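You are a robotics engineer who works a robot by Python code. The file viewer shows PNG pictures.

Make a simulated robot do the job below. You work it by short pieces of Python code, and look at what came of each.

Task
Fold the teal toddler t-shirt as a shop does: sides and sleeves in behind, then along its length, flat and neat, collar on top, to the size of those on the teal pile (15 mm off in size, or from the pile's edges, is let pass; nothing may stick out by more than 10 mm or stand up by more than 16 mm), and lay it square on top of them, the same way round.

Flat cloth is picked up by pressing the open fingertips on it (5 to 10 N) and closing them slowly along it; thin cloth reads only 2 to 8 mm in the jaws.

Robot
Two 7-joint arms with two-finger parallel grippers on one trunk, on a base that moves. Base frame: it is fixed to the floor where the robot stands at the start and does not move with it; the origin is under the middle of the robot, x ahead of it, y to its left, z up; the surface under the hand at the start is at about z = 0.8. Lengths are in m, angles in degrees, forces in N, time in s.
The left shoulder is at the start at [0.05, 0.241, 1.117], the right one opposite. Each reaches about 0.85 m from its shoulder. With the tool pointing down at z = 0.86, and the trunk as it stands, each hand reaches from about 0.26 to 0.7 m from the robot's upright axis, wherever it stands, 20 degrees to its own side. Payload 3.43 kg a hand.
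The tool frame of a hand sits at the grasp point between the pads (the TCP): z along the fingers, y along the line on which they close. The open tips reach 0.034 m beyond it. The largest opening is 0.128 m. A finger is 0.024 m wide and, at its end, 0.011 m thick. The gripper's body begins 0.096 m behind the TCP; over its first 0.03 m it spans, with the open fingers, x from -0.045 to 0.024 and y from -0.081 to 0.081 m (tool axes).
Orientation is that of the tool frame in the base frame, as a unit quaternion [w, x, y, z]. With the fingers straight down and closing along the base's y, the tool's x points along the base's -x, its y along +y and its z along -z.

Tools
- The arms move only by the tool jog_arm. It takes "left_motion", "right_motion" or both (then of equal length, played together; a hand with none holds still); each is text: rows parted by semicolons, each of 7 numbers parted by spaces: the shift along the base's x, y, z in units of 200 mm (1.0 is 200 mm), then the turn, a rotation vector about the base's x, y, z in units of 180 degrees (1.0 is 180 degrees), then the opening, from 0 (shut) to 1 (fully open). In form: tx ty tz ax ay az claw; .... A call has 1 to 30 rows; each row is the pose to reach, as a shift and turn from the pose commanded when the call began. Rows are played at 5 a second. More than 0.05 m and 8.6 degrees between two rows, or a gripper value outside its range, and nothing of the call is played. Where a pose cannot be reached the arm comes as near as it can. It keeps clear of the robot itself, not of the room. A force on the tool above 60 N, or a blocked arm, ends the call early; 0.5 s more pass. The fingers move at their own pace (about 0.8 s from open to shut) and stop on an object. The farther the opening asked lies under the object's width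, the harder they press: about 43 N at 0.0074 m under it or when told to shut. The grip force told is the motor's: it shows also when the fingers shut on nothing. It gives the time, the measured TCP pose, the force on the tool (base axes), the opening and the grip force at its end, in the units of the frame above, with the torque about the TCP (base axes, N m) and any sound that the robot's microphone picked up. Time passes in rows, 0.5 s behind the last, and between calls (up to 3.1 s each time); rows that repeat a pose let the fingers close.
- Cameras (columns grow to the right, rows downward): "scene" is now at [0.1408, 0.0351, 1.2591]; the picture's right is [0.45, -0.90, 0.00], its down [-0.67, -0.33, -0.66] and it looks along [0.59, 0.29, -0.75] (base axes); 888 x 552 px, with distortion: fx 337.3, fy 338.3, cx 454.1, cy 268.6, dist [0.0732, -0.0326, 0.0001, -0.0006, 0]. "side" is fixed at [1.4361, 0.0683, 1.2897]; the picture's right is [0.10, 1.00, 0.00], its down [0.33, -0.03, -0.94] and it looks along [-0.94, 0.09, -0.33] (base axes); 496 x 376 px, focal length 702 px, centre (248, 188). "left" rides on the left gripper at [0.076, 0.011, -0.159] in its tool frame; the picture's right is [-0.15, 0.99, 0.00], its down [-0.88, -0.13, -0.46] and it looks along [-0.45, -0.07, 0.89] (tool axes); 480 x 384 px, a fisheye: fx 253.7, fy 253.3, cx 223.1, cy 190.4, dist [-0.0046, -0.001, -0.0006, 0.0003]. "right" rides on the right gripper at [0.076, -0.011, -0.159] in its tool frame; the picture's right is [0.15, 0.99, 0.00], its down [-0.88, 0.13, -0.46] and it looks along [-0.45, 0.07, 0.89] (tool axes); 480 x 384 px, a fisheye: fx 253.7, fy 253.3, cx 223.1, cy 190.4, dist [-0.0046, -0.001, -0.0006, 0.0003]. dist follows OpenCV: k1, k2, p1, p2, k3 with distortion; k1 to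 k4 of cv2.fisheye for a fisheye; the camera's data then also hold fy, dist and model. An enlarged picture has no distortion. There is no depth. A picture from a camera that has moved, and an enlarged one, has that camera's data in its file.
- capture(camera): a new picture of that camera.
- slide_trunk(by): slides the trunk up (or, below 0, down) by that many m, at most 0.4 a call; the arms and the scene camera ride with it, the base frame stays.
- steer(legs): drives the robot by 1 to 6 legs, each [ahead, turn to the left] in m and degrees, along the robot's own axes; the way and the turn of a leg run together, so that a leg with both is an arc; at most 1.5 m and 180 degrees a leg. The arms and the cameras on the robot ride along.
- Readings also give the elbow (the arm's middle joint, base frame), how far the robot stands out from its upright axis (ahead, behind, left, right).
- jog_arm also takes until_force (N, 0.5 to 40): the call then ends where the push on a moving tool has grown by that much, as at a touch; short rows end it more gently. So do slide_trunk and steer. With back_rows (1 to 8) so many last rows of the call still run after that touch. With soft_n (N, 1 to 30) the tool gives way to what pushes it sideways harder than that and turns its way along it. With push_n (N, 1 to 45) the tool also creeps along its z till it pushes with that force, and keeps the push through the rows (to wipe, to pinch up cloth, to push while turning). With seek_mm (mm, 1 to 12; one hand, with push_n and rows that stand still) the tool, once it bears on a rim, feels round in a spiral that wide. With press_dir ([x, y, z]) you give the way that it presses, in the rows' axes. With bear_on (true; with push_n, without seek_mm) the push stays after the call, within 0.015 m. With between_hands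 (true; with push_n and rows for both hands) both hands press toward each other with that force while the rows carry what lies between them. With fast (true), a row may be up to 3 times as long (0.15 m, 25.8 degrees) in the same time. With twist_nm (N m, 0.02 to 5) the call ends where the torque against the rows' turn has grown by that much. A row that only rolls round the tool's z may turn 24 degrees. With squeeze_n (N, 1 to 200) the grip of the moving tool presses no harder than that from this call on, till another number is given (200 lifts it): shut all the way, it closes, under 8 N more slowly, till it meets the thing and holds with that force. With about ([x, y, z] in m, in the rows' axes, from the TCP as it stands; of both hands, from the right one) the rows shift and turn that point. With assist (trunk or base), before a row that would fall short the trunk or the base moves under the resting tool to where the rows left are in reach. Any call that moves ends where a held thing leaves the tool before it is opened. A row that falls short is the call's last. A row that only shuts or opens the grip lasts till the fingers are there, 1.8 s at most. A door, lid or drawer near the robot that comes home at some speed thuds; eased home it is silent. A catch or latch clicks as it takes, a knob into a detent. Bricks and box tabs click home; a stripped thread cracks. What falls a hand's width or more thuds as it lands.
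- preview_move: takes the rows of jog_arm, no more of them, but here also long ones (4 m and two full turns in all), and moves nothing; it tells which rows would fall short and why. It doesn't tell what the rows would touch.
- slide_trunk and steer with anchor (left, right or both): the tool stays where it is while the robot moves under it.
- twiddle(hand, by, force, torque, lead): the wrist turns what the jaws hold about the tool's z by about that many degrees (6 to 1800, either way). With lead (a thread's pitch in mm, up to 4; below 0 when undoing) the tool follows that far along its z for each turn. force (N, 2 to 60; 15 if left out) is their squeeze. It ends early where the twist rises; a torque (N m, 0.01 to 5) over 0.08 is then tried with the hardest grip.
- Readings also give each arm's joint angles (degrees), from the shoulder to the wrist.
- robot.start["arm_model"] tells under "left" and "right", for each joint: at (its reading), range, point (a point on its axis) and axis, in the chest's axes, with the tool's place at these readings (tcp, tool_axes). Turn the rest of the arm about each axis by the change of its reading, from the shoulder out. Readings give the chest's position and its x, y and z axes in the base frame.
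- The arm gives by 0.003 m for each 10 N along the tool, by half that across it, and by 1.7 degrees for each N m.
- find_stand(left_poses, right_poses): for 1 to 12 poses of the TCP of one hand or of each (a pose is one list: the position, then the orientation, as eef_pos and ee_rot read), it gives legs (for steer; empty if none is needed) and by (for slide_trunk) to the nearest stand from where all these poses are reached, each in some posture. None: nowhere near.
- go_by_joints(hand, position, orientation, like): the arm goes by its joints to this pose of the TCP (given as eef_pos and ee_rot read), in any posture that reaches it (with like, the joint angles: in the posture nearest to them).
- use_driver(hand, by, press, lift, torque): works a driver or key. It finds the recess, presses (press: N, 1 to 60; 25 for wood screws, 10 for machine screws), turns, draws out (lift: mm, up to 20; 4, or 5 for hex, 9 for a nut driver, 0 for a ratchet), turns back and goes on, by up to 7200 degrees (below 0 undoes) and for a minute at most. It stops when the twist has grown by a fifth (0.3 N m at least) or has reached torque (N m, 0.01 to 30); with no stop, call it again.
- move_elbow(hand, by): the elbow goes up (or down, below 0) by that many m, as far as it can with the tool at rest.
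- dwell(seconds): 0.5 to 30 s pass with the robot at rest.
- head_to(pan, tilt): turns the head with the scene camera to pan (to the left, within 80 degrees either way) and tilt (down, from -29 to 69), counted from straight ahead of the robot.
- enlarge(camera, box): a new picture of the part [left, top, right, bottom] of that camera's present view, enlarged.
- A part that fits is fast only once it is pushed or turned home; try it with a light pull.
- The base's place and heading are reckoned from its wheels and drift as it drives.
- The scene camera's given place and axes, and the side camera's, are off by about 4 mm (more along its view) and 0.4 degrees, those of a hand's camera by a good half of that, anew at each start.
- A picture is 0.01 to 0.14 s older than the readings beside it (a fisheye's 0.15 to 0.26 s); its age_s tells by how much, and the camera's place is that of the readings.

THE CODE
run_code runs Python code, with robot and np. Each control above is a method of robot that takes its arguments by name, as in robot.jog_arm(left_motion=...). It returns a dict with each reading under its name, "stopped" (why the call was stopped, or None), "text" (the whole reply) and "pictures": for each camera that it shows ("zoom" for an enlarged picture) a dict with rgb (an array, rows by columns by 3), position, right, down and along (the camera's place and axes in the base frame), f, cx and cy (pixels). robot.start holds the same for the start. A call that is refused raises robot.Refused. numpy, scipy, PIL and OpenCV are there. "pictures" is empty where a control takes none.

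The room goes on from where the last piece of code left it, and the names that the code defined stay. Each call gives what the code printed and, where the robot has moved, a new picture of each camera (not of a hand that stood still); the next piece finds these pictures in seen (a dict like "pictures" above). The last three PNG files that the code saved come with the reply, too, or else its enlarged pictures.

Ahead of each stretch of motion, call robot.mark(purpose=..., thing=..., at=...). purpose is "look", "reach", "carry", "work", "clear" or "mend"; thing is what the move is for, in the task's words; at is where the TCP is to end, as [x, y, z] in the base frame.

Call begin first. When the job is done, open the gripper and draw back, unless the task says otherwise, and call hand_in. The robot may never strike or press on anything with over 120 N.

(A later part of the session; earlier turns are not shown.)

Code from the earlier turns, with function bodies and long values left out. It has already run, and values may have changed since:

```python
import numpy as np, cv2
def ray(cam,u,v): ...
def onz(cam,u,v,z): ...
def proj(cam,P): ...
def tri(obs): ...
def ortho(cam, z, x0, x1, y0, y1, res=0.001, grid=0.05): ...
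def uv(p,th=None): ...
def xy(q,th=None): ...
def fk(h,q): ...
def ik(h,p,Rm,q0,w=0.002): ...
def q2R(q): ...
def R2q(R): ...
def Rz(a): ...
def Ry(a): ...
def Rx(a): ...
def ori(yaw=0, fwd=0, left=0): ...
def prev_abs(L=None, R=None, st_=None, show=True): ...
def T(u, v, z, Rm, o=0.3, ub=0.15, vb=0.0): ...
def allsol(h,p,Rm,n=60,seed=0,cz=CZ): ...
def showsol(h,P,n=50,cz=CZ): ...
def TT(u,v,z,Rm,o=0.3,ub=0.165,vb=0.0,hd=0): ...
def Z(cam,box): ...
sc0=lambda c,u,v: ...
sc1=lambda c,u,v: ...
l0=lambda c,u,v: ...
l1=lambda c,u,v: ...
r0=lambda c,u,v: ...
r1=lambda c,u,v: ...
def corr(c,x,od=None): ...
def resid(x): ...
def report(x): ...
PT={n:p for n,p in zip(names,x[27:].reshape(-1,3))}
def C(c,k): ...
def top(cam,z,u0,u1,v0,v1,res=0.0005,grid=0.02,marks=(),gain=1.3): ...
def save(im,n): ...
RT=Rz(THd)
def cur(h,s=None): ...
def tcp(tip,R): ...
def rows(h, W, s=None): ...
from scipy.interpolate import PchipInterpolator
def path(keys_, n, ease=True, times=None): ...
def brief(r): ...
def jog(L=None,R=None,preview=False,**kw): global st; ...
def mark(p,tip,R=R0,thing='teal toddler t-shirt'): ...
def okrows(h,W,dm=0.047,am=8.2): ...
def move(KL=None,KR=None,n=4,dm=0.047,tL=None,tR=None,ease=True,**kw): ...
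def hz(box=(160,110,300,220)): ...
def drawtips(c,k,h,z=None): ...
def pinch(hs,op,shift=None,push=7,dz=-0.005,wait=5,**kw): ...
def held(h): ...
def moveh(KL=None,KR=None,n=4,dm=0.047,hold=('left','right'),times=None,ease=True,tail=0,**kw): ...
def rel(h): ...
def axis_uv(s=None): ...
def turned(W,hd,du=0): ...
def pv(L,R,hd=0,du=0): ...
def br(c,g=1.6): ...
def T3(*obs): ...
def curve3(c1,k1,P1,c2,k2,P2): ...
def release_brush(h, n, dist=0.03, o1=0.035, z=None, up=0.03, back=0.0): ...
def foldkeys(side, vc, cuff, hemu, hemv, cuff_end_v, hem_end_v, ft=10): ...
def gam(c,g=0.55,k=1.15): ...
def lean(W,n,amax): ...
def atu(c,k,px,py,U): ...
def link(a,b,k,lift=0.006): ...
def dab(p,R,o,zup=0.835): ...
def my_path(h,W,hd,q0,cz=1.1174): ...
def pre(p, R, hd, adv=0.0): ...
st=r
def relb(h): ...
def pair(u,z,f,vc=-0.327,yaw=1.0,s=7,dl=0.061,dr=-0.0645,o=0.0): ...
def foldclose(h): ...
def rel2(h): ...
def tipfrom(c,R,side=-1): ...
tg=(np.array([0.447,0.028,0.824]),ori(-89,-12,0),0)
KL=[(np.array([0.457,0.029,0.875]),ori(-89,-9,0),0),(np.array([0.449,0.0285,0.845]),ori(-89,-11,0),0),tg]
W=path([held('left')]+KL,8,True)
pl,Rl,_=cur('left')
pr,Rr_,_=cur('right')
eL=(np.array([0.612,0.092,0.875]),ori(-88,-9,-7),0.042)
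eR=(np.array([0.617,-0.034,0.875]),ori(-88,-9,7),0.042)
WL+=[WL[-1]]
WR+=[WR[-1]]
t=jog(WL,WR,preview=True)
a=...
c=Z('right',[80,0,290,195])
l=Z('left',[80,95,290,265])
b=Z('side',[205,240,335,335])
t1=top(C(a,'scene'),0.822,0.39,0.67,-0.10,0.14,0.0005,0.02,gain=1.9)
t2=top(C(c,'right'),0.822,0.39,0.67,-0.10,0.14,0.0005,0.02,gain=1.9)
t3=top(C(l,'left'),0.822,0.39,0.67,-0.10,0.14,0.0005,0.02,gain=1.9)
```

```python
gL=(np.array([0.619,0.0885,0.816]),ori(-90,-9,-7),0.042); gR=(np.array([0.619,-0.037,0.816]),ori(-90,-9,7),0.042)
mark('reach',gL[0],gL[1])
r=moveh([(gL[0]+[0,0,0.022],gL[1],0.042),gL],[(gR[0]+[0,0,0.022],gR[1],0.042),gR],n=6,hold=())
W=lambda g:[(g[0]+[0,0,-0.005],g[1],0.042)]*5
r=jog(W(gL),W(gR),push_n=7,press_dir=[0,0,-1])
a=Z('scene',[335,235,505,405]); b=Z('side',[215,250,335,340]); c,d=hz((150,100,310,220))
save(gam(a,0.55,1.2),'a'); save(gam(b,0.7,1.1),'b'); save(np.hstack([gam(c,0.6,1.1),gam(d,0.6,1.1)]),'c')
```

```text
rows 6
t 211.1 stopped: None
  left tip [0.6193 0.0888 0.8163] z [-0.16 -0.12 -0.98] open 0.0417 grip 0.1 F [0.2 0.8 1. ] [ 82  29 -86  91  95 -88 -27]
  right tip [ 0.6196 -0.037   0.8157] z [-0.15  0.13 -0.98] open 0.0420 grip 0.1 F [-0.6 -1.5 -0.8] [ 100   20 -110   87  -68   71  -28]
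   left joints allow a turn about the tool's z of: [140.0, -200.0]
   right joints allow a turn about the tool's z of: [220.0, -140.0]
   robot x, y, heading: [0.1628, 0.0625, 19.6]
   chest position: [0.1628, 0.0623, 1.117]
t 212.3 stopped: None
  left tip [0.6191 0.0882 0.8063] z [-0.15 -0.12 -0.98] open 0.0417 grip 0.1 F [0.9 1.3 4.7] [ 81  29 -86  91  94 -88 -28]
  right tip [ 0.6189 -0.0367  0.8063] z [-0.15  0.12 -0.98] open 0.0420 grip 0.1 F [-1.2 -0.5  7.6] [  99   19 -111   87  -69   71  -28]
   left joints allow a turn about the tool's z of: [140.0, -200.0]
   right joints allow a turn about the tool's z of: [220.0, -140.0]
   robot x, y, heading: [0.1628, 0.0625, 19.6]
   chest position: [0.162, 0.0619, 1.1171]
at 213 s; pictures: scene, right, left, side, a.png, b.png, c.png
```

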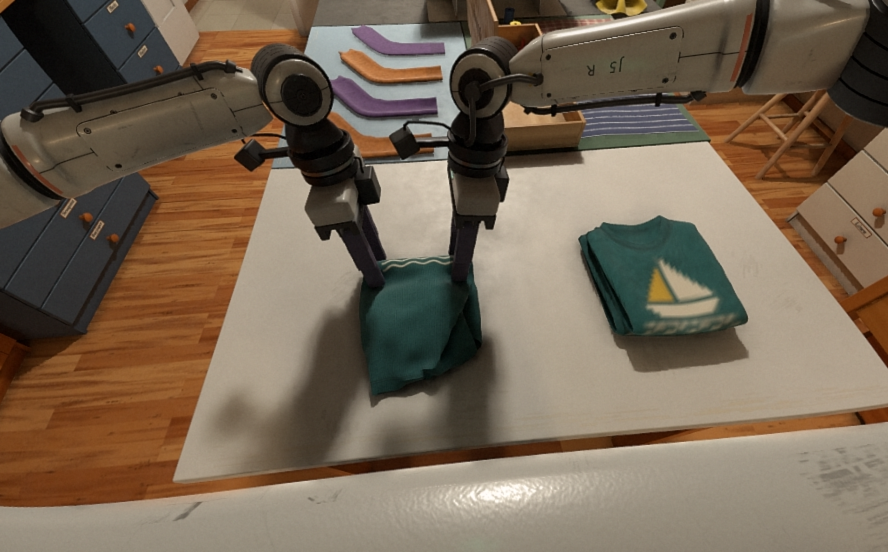

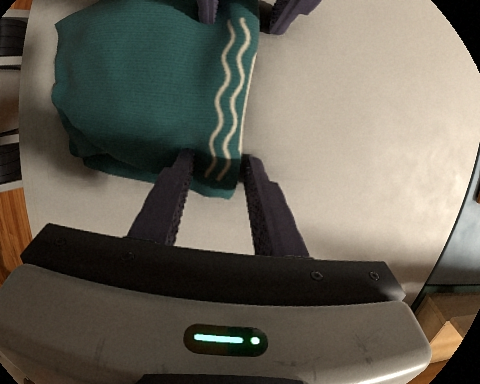

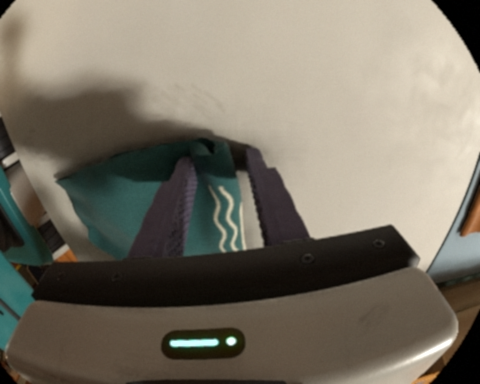

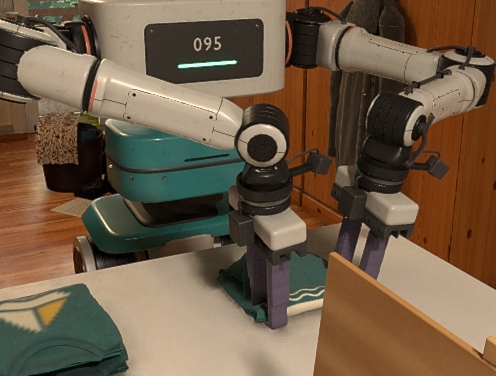

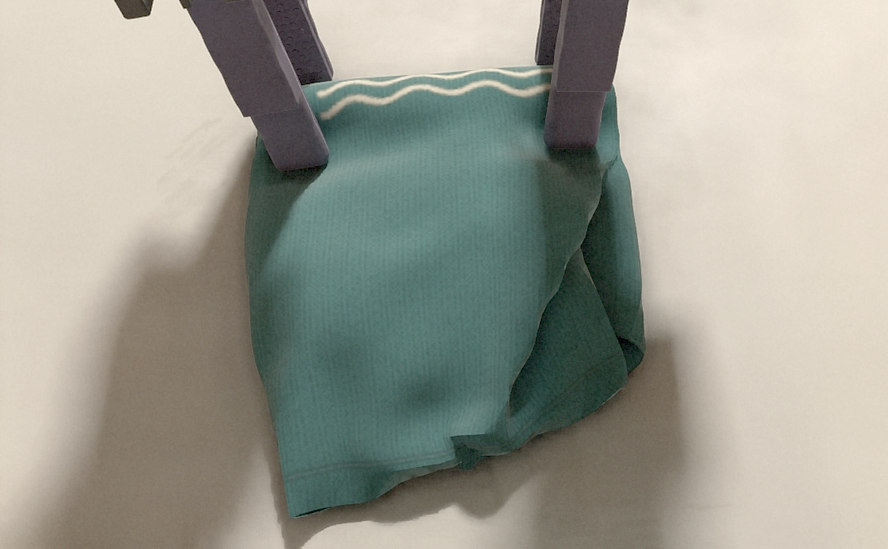

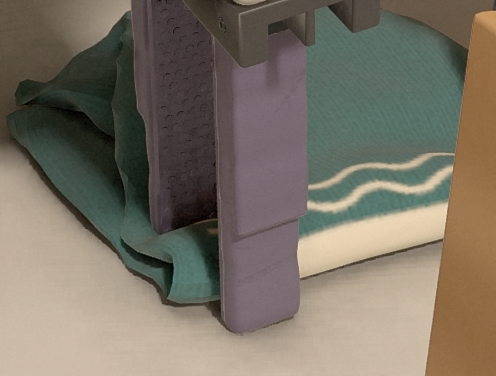

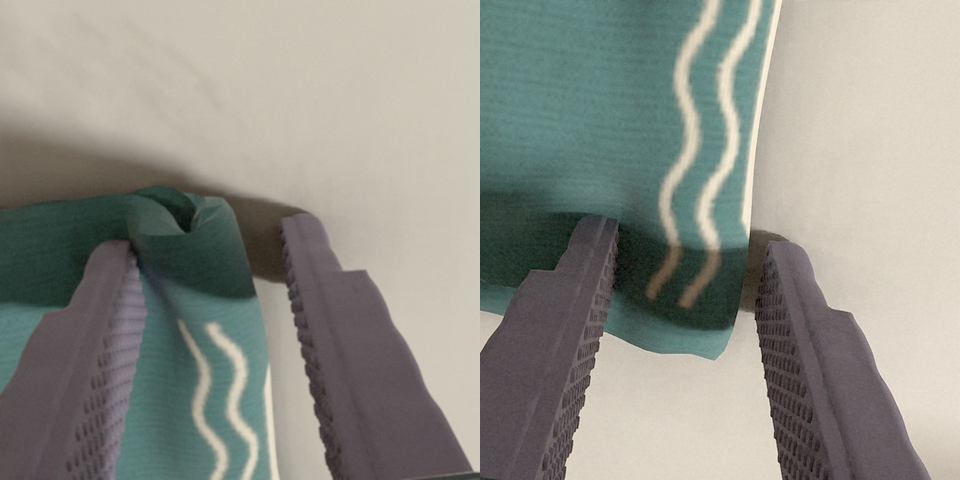

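```python
def foldclose(h,yaw=0):
    p,R,o=cur(h); s=-7 if h=='left' else 7
    yv=lambda t:Rz(yaw)@np.array([np.cos(np.radians(t)),0,-np.sin(np.radians(t))])
    Pn=p-yv(9)*o/2; W=[(p,R,0.042)]
    for oo in(0.037,0.032,0.027,0.022,0.017,0.0,0.0,0.0):
        oe=max(oo,0.010); t=min(16,np.degrees(np.arcsin(0.0078/(oe+0.011))))
        W.append((Pn+yv(t)*oe/2,ori(-90+yaw,-t,s),oo))
    return W
WL,WR=foldclose('left'),foldclose('right')
print([np.round(w[0],4) for w in WL])
mark('work',WL[-1][0],WL[-1][1])
r=jog(WL,WR,push_n=7,press_dir=[0,0,-1])
a=Z('scene',[335,235,505,405]); b=Z('side',[215,250,335,340]); c,d=hz((150,80,310,220))
save(gam(a,0.55,1.2),'a'); save(gam(b,0.7,1.1),'b'); save(np.hstack([gam(c,0.6,1.1),gam(d,0.6,1.1)]),'c')
```

```text
[array([0.6191, 0.0882, 0.8063]), array([0.6167, 0.0882, 0.8065]), array([0.6142, 0.0882, 0.8066]), array([0.6117, 0.0882, 0.8068]), array([0.6092, 0.0882, 0.8069]), array([0.6067, 0.0882, 0.8072]), array([0.6033, 0.0882, 0.8082]), array([0.6033, 0.0882, 0.8082]), array([0.6033, 0.0882, 0.8082])]
t 215.6 stopped: None
  left tip [0.6044 0.0881 0.8087] z [-0.27 -0.13 -0.95] open 0.0078 grip 30.3 F [0.9 1.9 7.8] [ 80  28 -85  86  99 -91 -30]
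  right tip [ 0.6041 -0.0369  0.8076] z [-0.28  0.13 -0.95] open 0.0075 grip 32.8 F [ 2.9 -0.9  7. ] [  96   18 -109   82  -63   76  -32]
   left joints allow a turn about the tool's z of: [140.0, -200.0]
   right joints allow a turn about the tool's z of: [220.0, -140.0]
   robot x, y, heading: [0.1628, 0.0625, 19.6]
   chest position: [0.1622, 0.062, 1.117]
at 216 s; pictures: scene, right, left, side, a.png, b.png, c.png
```

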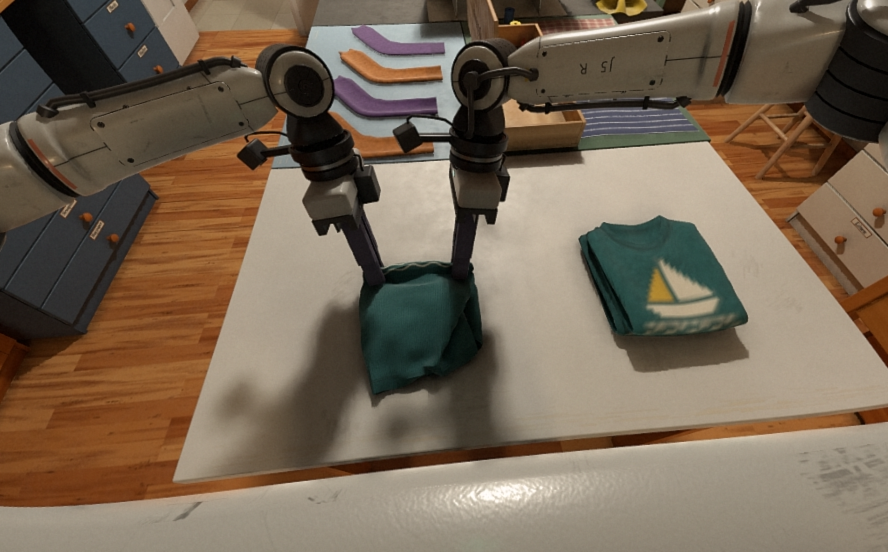

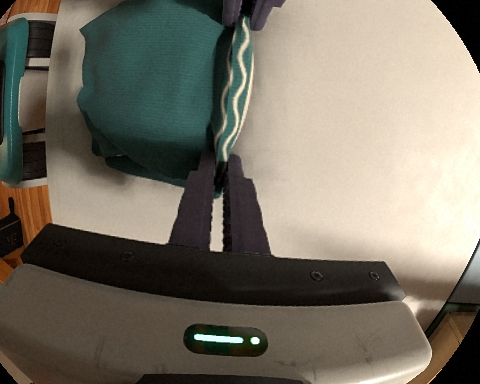

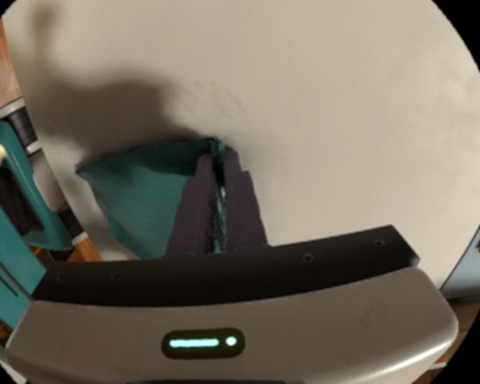

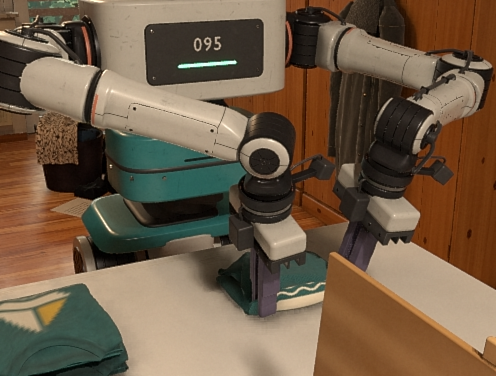

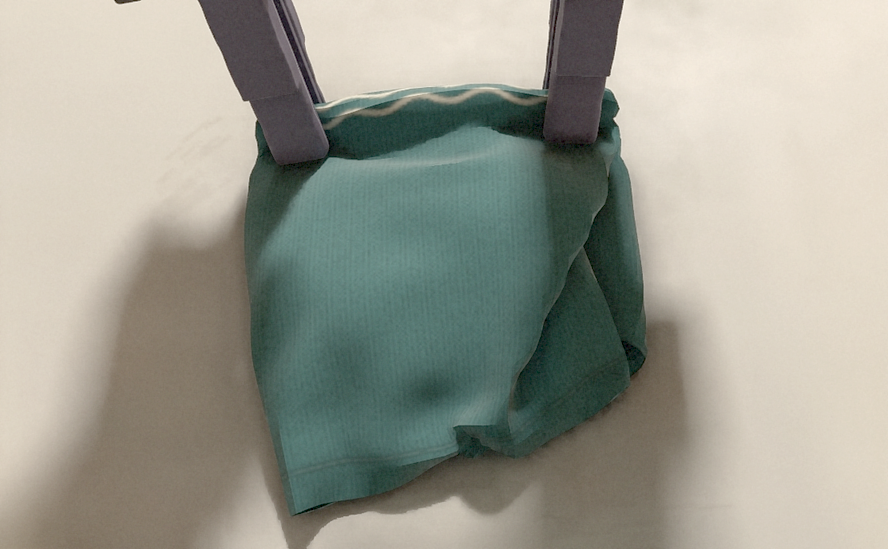

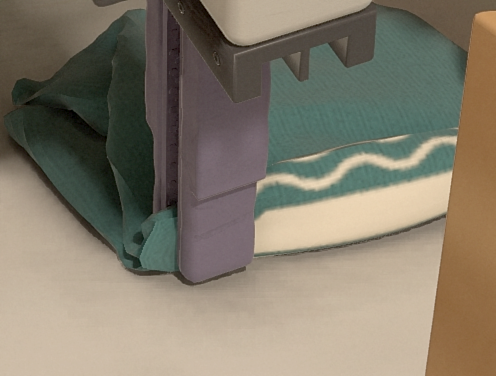

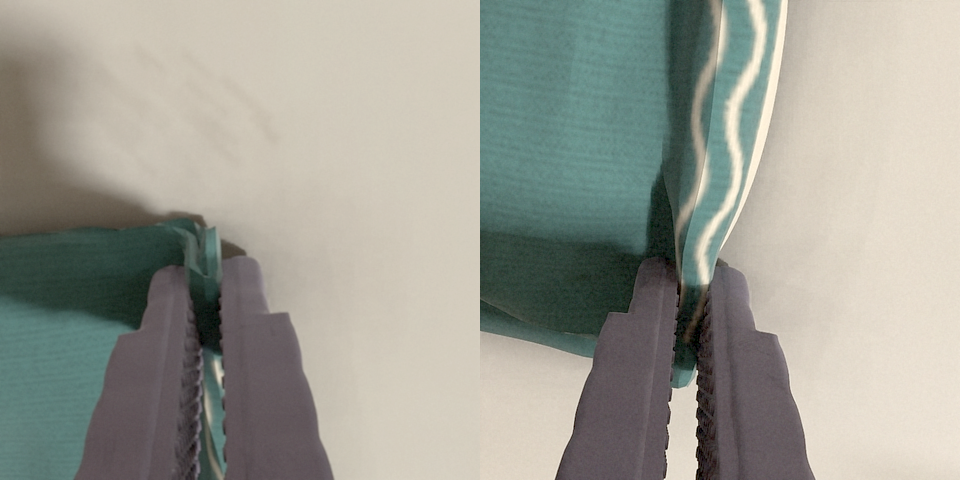

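```python
ks=[(0.600,0.845,-16),(0.580,0.92,-7),(0.562,0.99,9),(0.558,1.045,21)]
P=[pair(u,z,f,vc=0.027,yaw=0,dl=0.0612,dr=-0.064) for u,z,f in ks]
WL=path([held('left')]+[p[0] for p in P],13,True); WR=path([held('right')]+[p[1] for p in P],13,True,times=None)
print(okrows('left',WL),okrows('right',WR),max(abs(np.linalg.norm(a_[0]-b_[0])-0.1252) for a_,b_ in zip(WL,WR)))
t=jog(WL,WR,preview=True)
if 'every row' in t['text']:
    mark('carry',WL[-1][0],WL[-1][1]); r=jog(WL,WR)
```

```text
True True 0.00015773277439179445
preview: every row is in reach
t 218.7 stopped: None
  left tip [0.557  0.0888 1.0411] z [ 0.35 -0.12 -0.93] open 0.0072 grip 27.4 F [-1.  -1.9 -2.5] [108  35 -71 124  98 -99   0]
  right tip [ 0.557  -0.0373  1.041 ] z [ 0.35  0.12 -0.93] open 0.0072 grip 30.5 F [ 0.5 -0.6 -2.1] [133  28 -97 120 -71  77  -1]
   left joints allow a turn about the tool's z of: [170.0, -170.0]
   right joints allow a turn about the tool's z of: [200.0, -170.0]
   robot x, y, heading: [0.1628, 0.0625, 19.6]
   chest position: [0.163, 0.0623, 1.117]
at 219 s; pictures: scene, right, left, side
```

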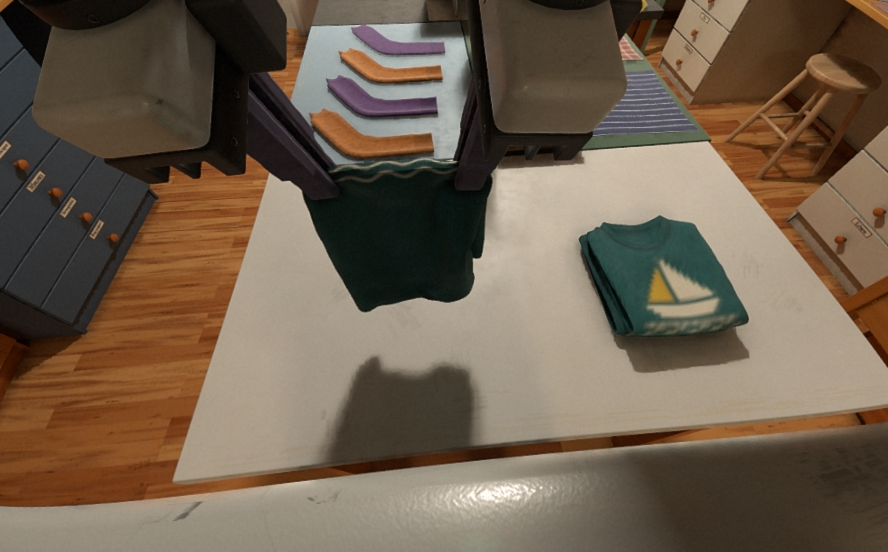

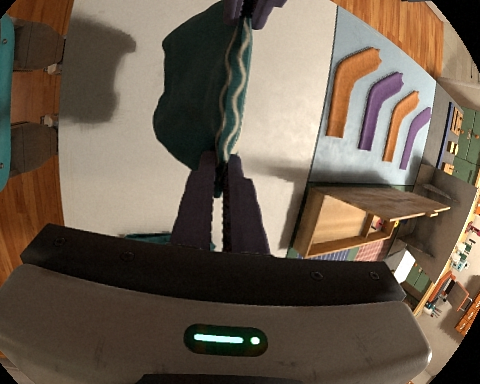

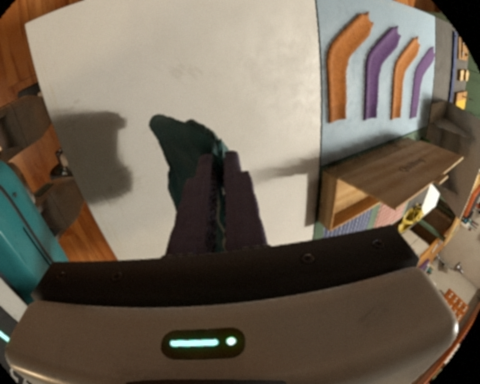

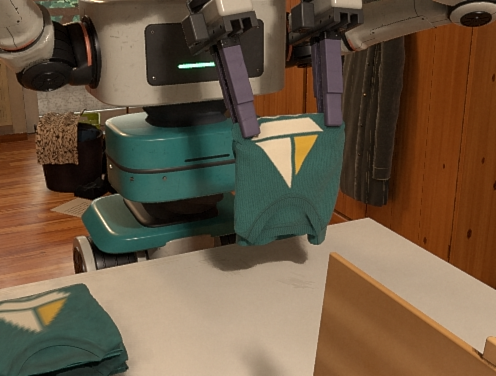

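```python
a=Z('scene',[285,145,505,325]); b=Z('side',[210,100,370,260]); c=Z('left',[130,95,270,235]); d=Z('right',[130,0,290,200])
save(gam(a,0.42,1.5),'a'); save(gam(b,0.7,1.1),'b'); save(np.hstack([gam(c,0.45,1.3),gam(d,0.45,1.3)]),'c')
```

```text
at 220 s; pictures: a.png, b.png, c.png
```

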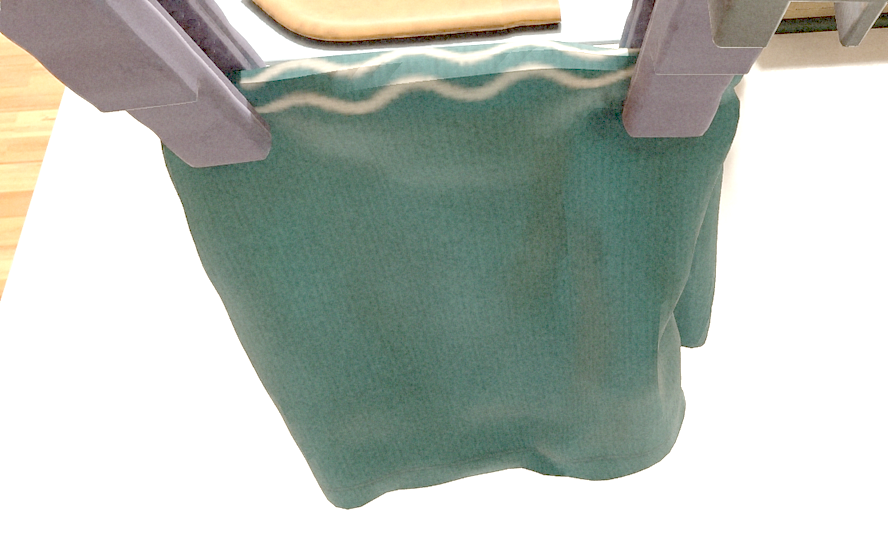

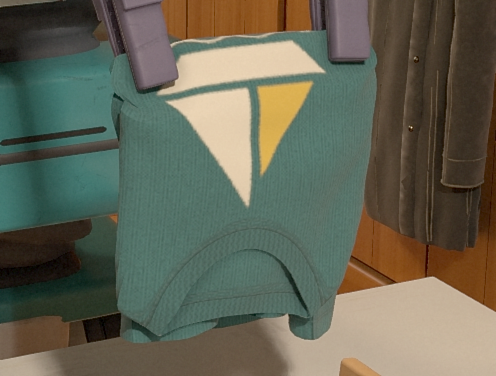

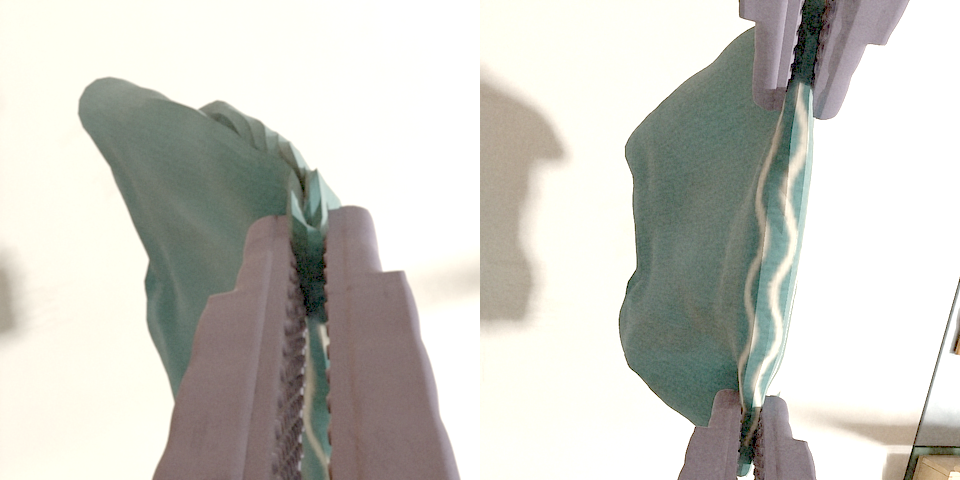

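```python
print('hemL',T3((a,'scene',345,507),(b,'side',318,339)), T3((a,'scene',345,507),(c,'left',95,82),(b,'side',318,339)))
print('hemR',T3((a,'scene',660,462),(b,'side',135,342)))
print('shR',T3((a,'scene',703,346),(b,'side',120,310)))
print('shL',T3((c,'left',215,102),(b,'side',338,292)))
print('hem mid',T3((a,'scene',525,467),(d,'right',155,265)))
for U in(0.555,0.565,0.575):
    print(U,'colR',atu(b,'side',157,338,U),'colL',atu(b,'side',303,318,U),'crest',atu(b,'side',240,36,U))
b2=Z('side',[225,205,340,260]); save(gam(b2,0.55,1.2),'b')
print(PT)
```

```text
hemL (array([0.5284, 0.0974, 0.8504]), [0.0008, 0.0008]) (array([0.5281, 0.098 , 0.85  ]), [0.0012, 0.0009, 0.0006])
hemR (array([ 0.5258, -0.0356,  0.8728]), [0.0029, 0.0029])
shR (array([ 0.556 , -0.0572,  0.9099]), [0.0011, 0.0011])
shL (array([0.5669, 0.0901, 0.8989]), [0.0021, 0.0021])
hem mid (array([0.5285, 0.0202, 0.8707]), [0.0024, 0.0024])
0.555 colR [ 0.555  -0.0314  0.8867] colL [0.555  0.0702 0.8809] crest [0.555  0.0218 1.0666]
0.565 colR [ 0.565  -0.0362  0.8917] colL [0.565  0.0641 0.8859] crest [0.565  0.0163 1.0693]
0.575 colR [ 0.575  -0.041   0.8966] colL [0.575  0.058  0.8909] crest [0.575  0.0109 1.0721]
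{'hemL': array([0.3437, 0.2961, 0.8029]), 'hemR': array([0.4463, 0.0144, 0.8029]), 'mast': array([0.6938, 0.2598, 0.8034]), 'hullL': array([0.5992, 0.2863, 0.8031]), 'hullR': array([0.6365, 0.1817, 0.8045]), 'colL': array([0.7552, 0.3401, 0.8016]), 'colR': array([0.7905, 0.2439, 0.8008]), 'cuffRlo': array([0.662 , 0.0523, 0.8048]), 'cuffLhi': array([0.5911, 0.4793, 0.8048]), 'nearL': array([0.2409, 0.4117, 0.8008]), 'pcolL': array([ 0.7206, -0.0365,  0.8312]), 'pcolR': array([ 0.7537, -0.1212,  0.8342]), 'pshR': array([ 0.7426, -0.1682,  0.8381]), 'pfoldR': array([ 0.5894, -0.2203,  0.8299]), 'pfoldL': array([ 0.531 , -0.0752,  0.8357]), 'pyelL': array([ 0.5792, -0.0929,  0.839 ]), 'pyelR': array([ 0.5929, -0.1298,  0.8331]), 'pshL': array([ 0.6895, -0.0118,  0.8294]), 'pshL2': array([ 0.6972, -0.0056,  0.808 ]), 'pfoldL2': array([ 0.5351, -0.0613,  0.8164])}
at 220 s; pictures: b.png
```

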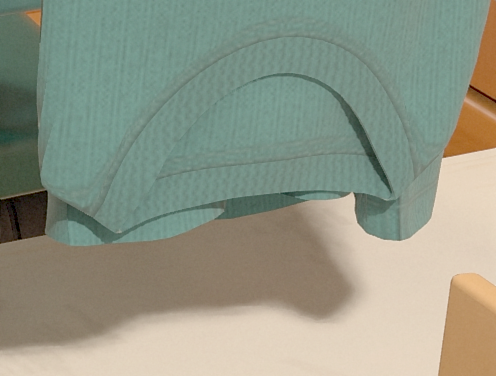

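```python
def face(cam,U0,U1,v0=-0.08,v1=0.135,z0=0.83,z1=1.085,res=0.0004,g=0.5,k=1.3):
    zs=np.arange(z1,z0,-res); vs=np.arange(v1,v0,-res); Zz,V=np.meshgrid(zs,vs,indexing='ij')
    U=U0+(U1-U0)*(1.04-Zz)/(1.04-0.87)
    P=np.stack([U.ravel(),V.ravel(),Zz.ravel()],1)@RT.T
    q=proj(cam,P).astype(np.float32)
    im=cv2.remap(gam(cam,g,k),q[:,0].reshape(U.shape),q[:,1].reshape(U.shape),cv2.INTER_CUBIC); ov=im.copy()
    for z in np.arange(np.ceil(z0/.02)*.02,z1,.02):
        y=int((z1-z)/res); cv2.line(ov,(0,y),(im.shape[1],y),(255,255,0),1)
        for I in(im,ov): cv2.putText(I,'%d'%round(z*1000),(0,y-2),0,0.4,(255,0,0),1)
    for v in np.arange(np.ceil(v0/.02)*.02,v1,.02):
        x=int((v1-v)/res); cv2.line(ov,(x,0),(x,im.shape[0]),(255,255,0),1)
        for I in(im,ov): cv2.putText(I,'%d'%round(v*1000),(x+1,11),0,0.35,(255,0,0),1)
    return cv2.addWeighted(im,0.8,ov,0.2,0)
save(np.hstack([face(C(a,'scene'),0.553,0.528,g=0.42,k=1.5),face(C(b,'side'),0.565,0.545,g=0.6,k=1.2)]),'a')
c=Z('left',[140,105,240,185]); save(gam(c,0.42,1.4),'c')
a2=Z('scene',[340,235,500,325]); save(gam(a2,0.36,1.65),'b')
```

```text
at 220 s; pictures: a.png, c.png, b.png
```

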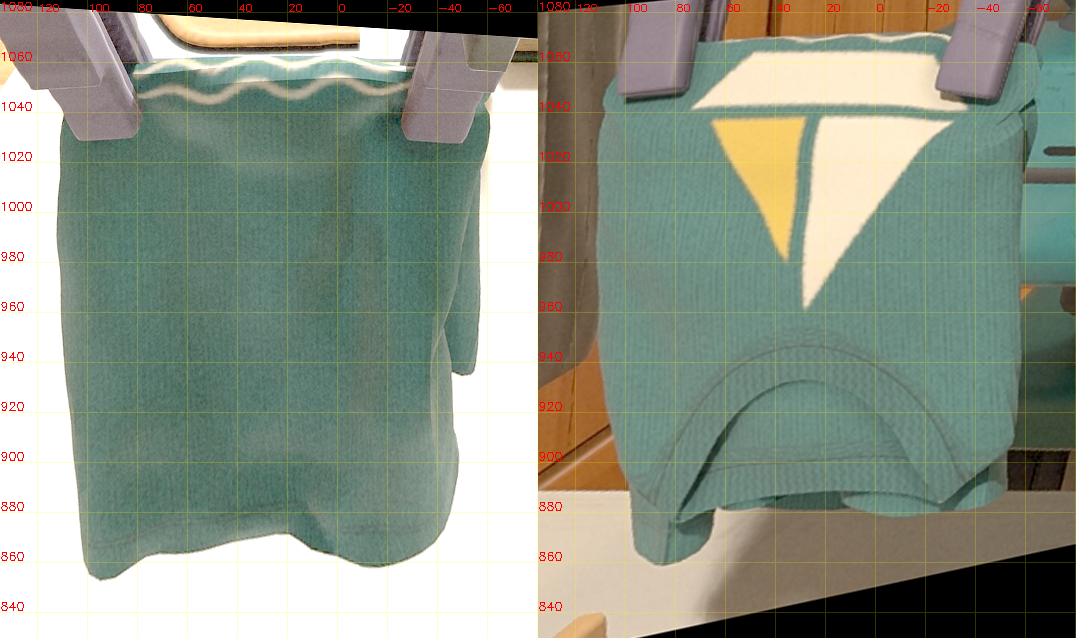

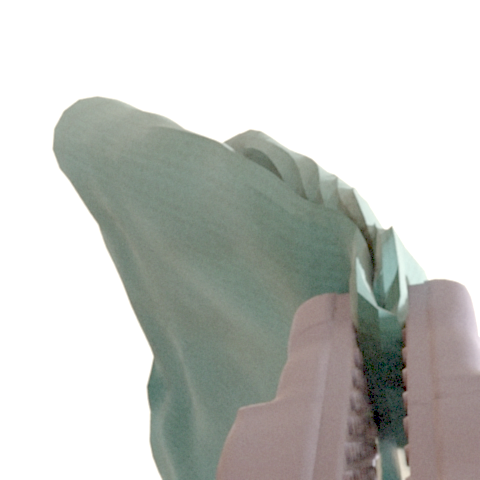

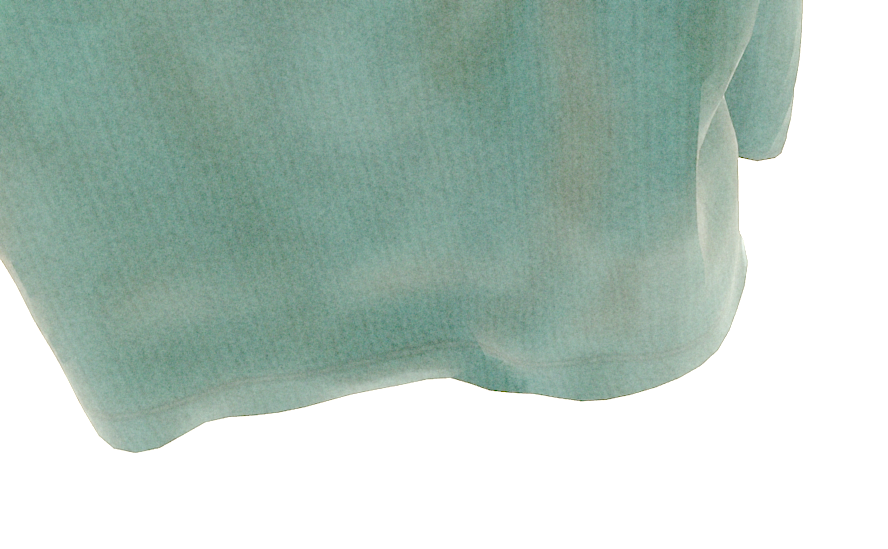

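```python
keys=[(0.62,1.045,24),(0.695,1.035,27),(0.685,1.005,24),(0.645,0.975,17),(0.595,0.94,10),(0.54,0.898,6),(0.505,0.866,5),(0.492,0.852,5)]
for hd in(-24,-30,-36,-42):
    P=[pair(u,z,f,dl=0.062,dr=-0.0635) for u,z,f in keys]
    print(hd); pv([p[0] for p in P],[p[1] for p in P],hd)
print(st['text'])
```

```text
-24
    every row is in reach
-30
    every row is in reach
-36
    every row is in reach
-42
    every row is in reach
time: 218.7
left_eef_pos: [0.4809, 0.2727, 1.0727]
left_ee_rot: [0.15, 0.573, 0.798, 0.115]
left_contact_force: [-0.3, -2.1, -2.5]
left_torque: [0.04, -0.13, -0.08]
left_opening: 0.0072
left_grasp_force: 27.4
left_joint angles: [108.1, 35.3, -70.6, 124.5, 98.5, -99.3, 0.1]
left_elbow: [0.307, 0.545, 1.205]
right_eef_pos: [0.5267, 0.1466, 1.0726]
right_ee_rot: [0.054, 0.554, 0.811, 0.18]
right_contact_force: [0.7, -0.4, -2.1]
right_torque: [0.28, -0.04, 0.07]
right_opening: 0.0072
right_grasp_force: 30.5
right_joint angles: [133.0, 28.4, -96.9, 119.9, -70.9, 76.9, -0.9]
right_elbow: [0.531, -0.2, 1.308]
left joints allow a turn about the tool's z of: [170.0, -170.0]
right joints allow a turn about the tool's z of: [200.0, -170.0]
trunk travel left (down, up): [-0.289, 0.112]
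robot x, y, heading: [0.1628, 0.0625, 19.6]
stands out: [0.4, 0.28, 0.47, 0.43]
chest position: [0.163, 0.0623, 1.117]
chest axes: [[0.9408, 0.3388, -0.0002], [-0.3388, 0.9408, 0.0001], [0.0003, 0.0, 1.0]]
head pan, tilt: [-5.9, 56.1]
at 220 s; pictures: scene, side
```

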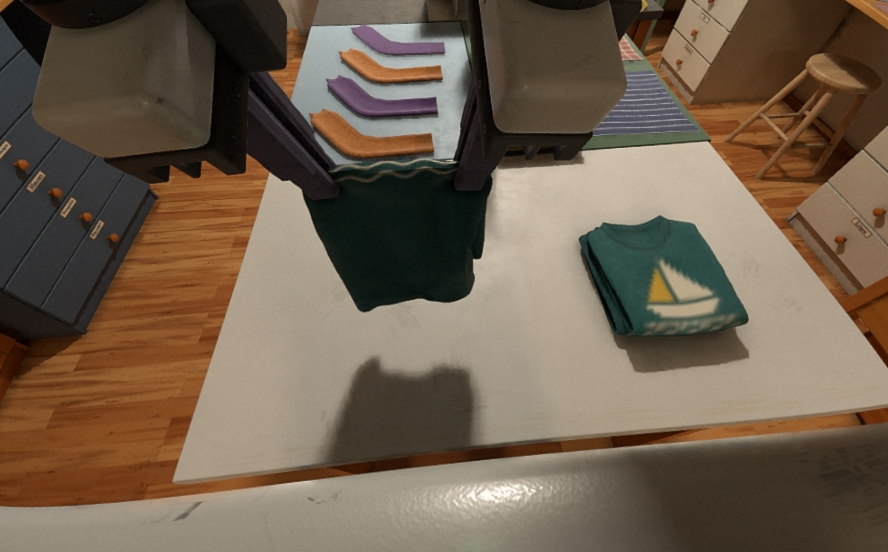

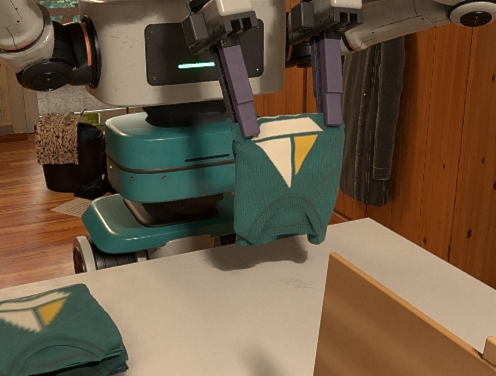

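```python
pile_sc0=Z('scene',[565,200,765,355]); pile_sd0=Z('side',[0,270,145,376])
e=pair(0.558,1.045,21,vc=0.027,yaw=0)[0]; c_=axis_uv(); e2=Rz(-25)@(e[0]-c_)+c_
mark('carry',e2,Rz(-25)@e[1])
r=robot.steer(legs=[[0,-25]]); st=r; brief(r)
a=Z('scene',[400,170,680,370])
save(gam(a,0.55,1.2),'a')
save(top(C(pile_sc0,'scene'),0.834,0.43,0.71,-0.45,-0.20,0.0005,0.02,gain=1.7),'b')
```

```text
t 221.4 stopped: None
  left tip [ 0.5584 -0.0794  1.0412] z [ 0.27 -0.25 -0.93] open 0.0072 grip 27.4 F [-1.1 -1.  -1.6] [108  35 -71 124  98 -99   0]
  right tip [ 0.5049 -0.1941  1.0418] z [ 0.37 -0.05 -0.93] open 0.0072 grip 30.6 F [-0.6  1.1 -1.6] [133  28 -97 120 -71  77   0]
   robot x, y, heading: [0.1637, 0.0623, -5.1]
   chest position: [0.1629, 0.0626, 1.117]
at 222 s; pictures: scene, right, left, side, a.png, b.png
```

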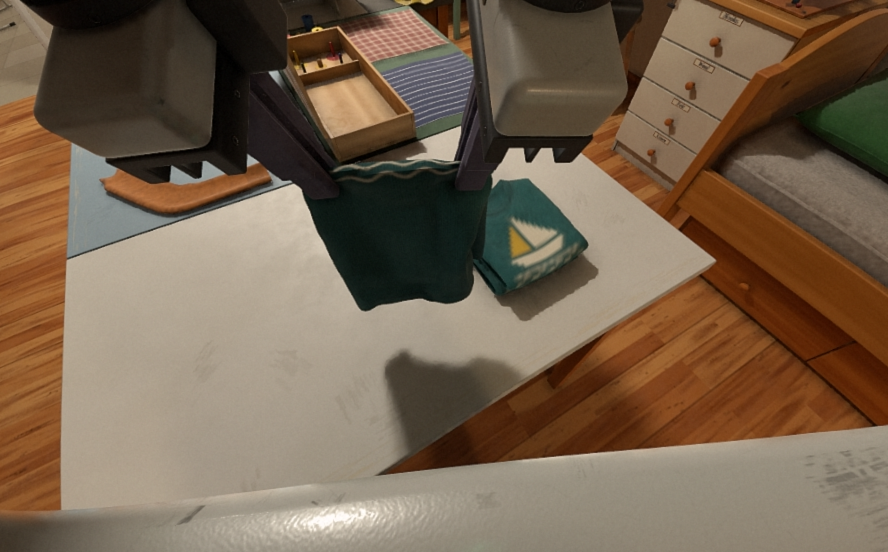

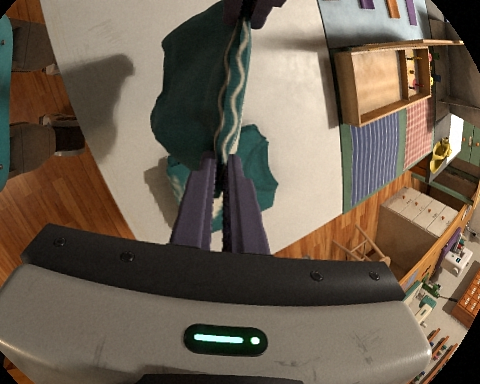

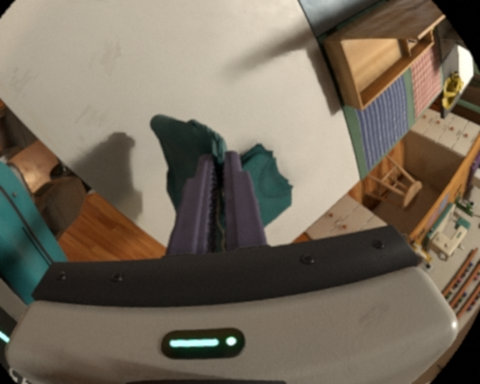

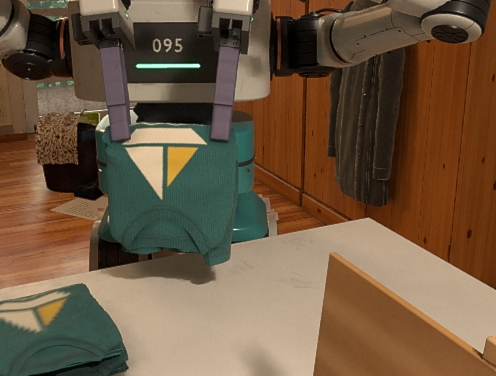

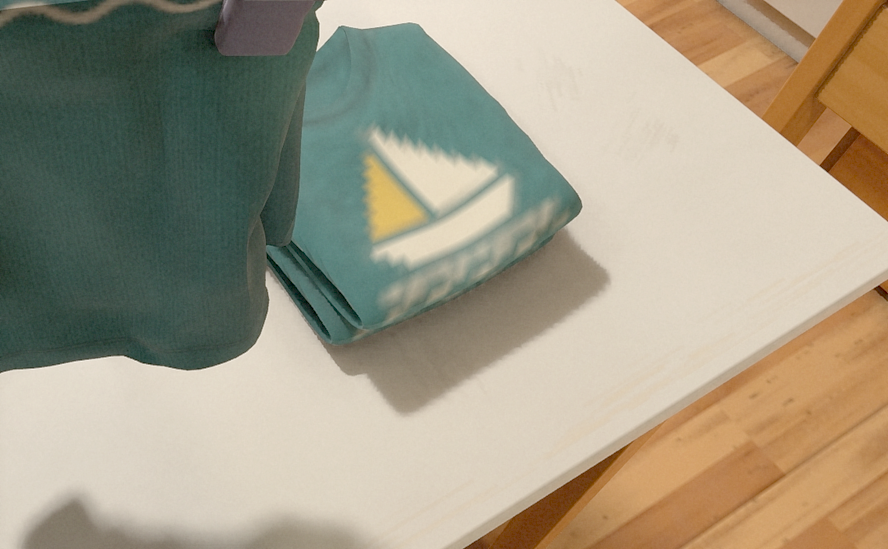

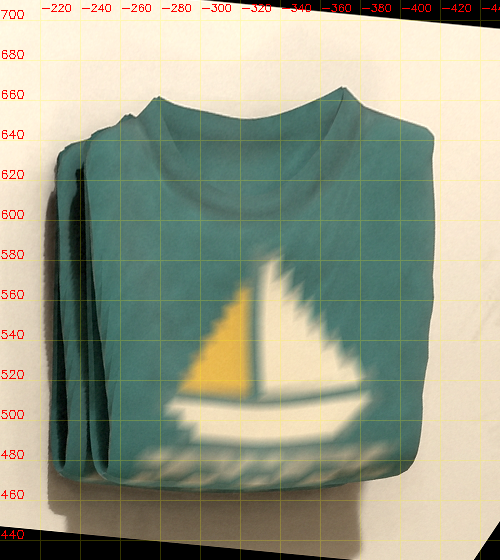

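```python
pile_sc1=Z('scene',[450,165,610,305])
t0=top(C(pile_sc0,'scene'),0.834,0.43,0.71,-0.45,-0.20,0.0005,0.02,gain=1.7)
t1=top(C(pile_sc1,'scene'),0.834,0.43,0.71,-0.45,-0.20,0.0005,0.02,gain=1.7)
d=Z('right',[150,110,300,250]); t2=top(C(d,'right'),0.834,0.43,0.71,-0.45,-0.20,0.0005,0.02,gain=1.7)
save(np.hstack([t0,t1,t2]),'a')
b=Z('side',[80,105,260,280]); save(gam(b,0.6,1.15),'b')
```

```text
at 224 s; pictures: a.png, b.png
```

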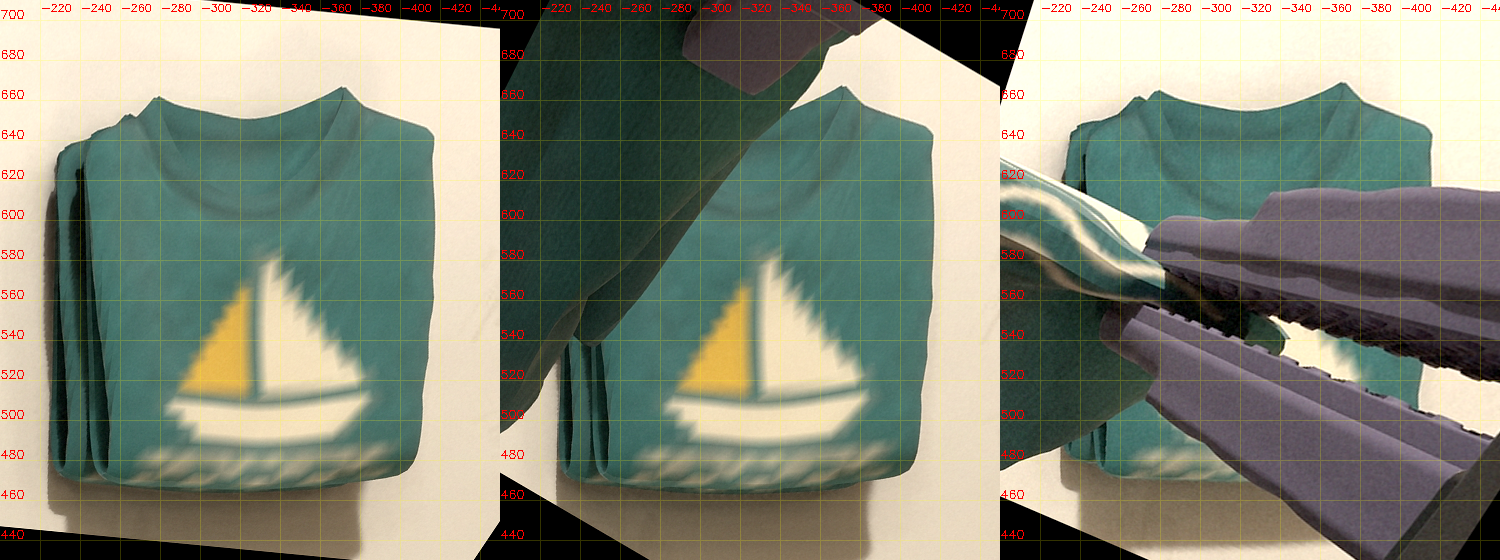

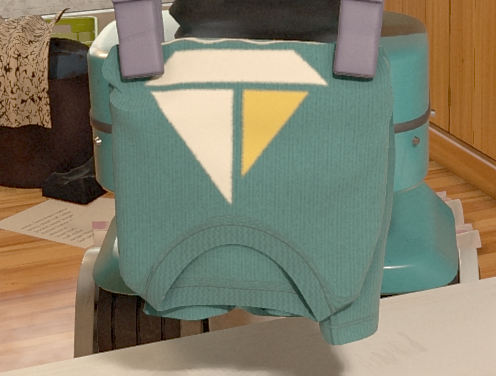

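```python
def pp(u,z,f,vc=-0.328,yaw=1.0): return pair(u,z,f,vc=vc,yaw=yaw,dl=0.0618,dr=-0.0636)
def pairpath(keys,n,times=None,ease=True):
    # keys: (u,z,f,vc,yaw); rigid pair all the way
    K=np.array(keys,float)
    if times is None:
        d=np.linalg.norm(np.diff(K[:,[0,1,3]],axis=0),axis=1); times=np.r_[0,np.cumsum(np.maximum(d,1e-3))]
    t=np.array(times,float)/times[-1]; x=np.arange(1,n+1)/n
    if ease: x=np.clip(x-0.55*np.sin(2*np.pi*x)/(2*np.pi),0,1)
    Q=PchipInterpolator(t,K)(x); P=[pp(*q) for q in Q]
    return [p[0] for p in P],[p[1] for p in P]
pl,pr=cur('left')[0],cur('right')[0]; m=(pl*0.0636+pr*0.0618)/0.1254; y0=np.degrees(np.arctan2(-(pl-pr)[0],(pl-pr)[1])); print(m,y0,np.linalg.norm(pl-pr))
keys=[(m[0],1.043,21,m[1],y0),(0.615,1.052,24,-0.245,-11),(0.688,1.047,27,-0.318,0),(0.705,1.025,27,-0.328,1),(0.701,0.999,26,-0.328,1),(0.685,0.988,23,-0.328,1),(0.655,0.984,19,-0.328,1),(0.62,0.970,14,-0.328,1)]
WL,WR=pairpath(keys,23,times=[0,5,10,12.5,15,17,19.5,22.5])
print(okrows('left',WL),okrows('right',WR)); t=jog(WL,WR,preview=True)
if 'every row' in t['text']:
    mark('carry',pp(0.492,0.853,4)[0][0],pp(0.492,0.853,4)[0][1]); r=jog(WL,WR)
    b=Z('side',[0,150,190,376]); save(gam(b,0.6,1.15),'b')
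```

```text
[ 0.532  -0.1359  1.0415] -25.04187999515704 0.1265139298783776
True True
preview: every row is in reach
t 228.7 stopped: None
  left tip [ 0.6185 -0.2666  0.9703] z [ 0.25 -0.12 -0.96] open 0.0072 grip 27.4 F [-1.2 -1.5 -1. ] [101   1 -83  76  84 -95   9]
  right tip [ 0.6204 -0.3924  0.9696] z [ 0.24  0.13 -0.96] open 0.0072 grip 30.4 F [ 0.5  1.1 -0.2] [ 109   38 -100   81  -72   80  -75]
   left joints allow a turn about the tool's z of: [180.0, -160.0]
   right joints allow a turn about the tool's z of: [260.0, -100.0]
   robot x, y, heading: [0.1637, 0.0623, -5.1]
   chest position: [0.1628, 0.0622, 1.1171]
at 229 s; pictures: scene, right, left, side, b.png
```

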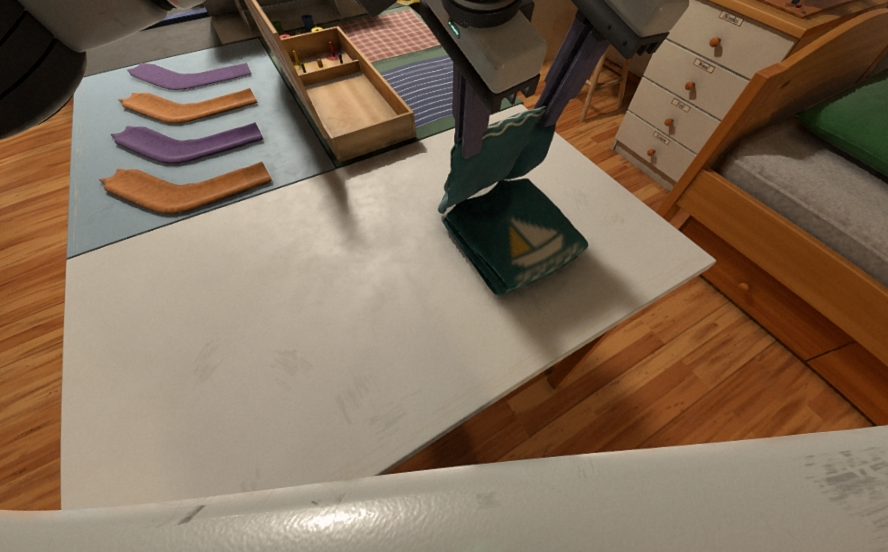

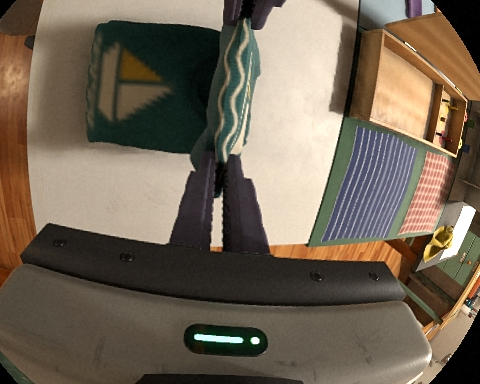

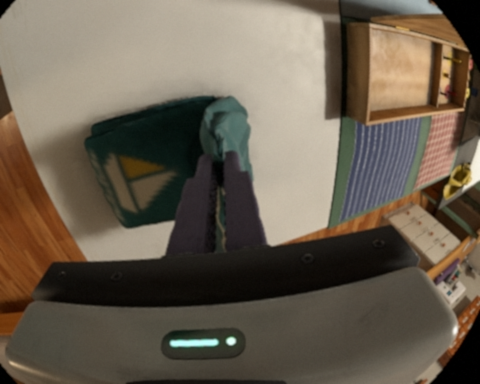

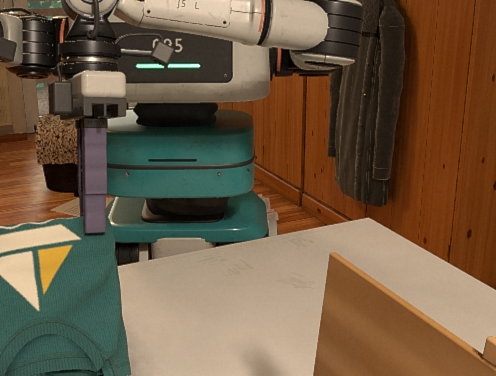

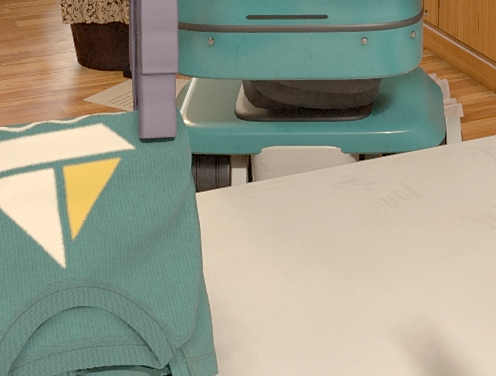

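```python
a=Z('scene',[420,100,610,305]); c=Z('left',[170,80,280,190]); d=Z('right',[170,10,290,190])
save(gam(a,0.45,1.4),'a'); save(np.hstack([gam(c,0.5,1.3),gam(d,0.5,1.3)]),'c')
a2=Z('scene',[425,150,565,235]); save(gam(a2,0.42,1.5),'b')
```

```text
at 229 s; pictures: a.png, c.png, b.png
```

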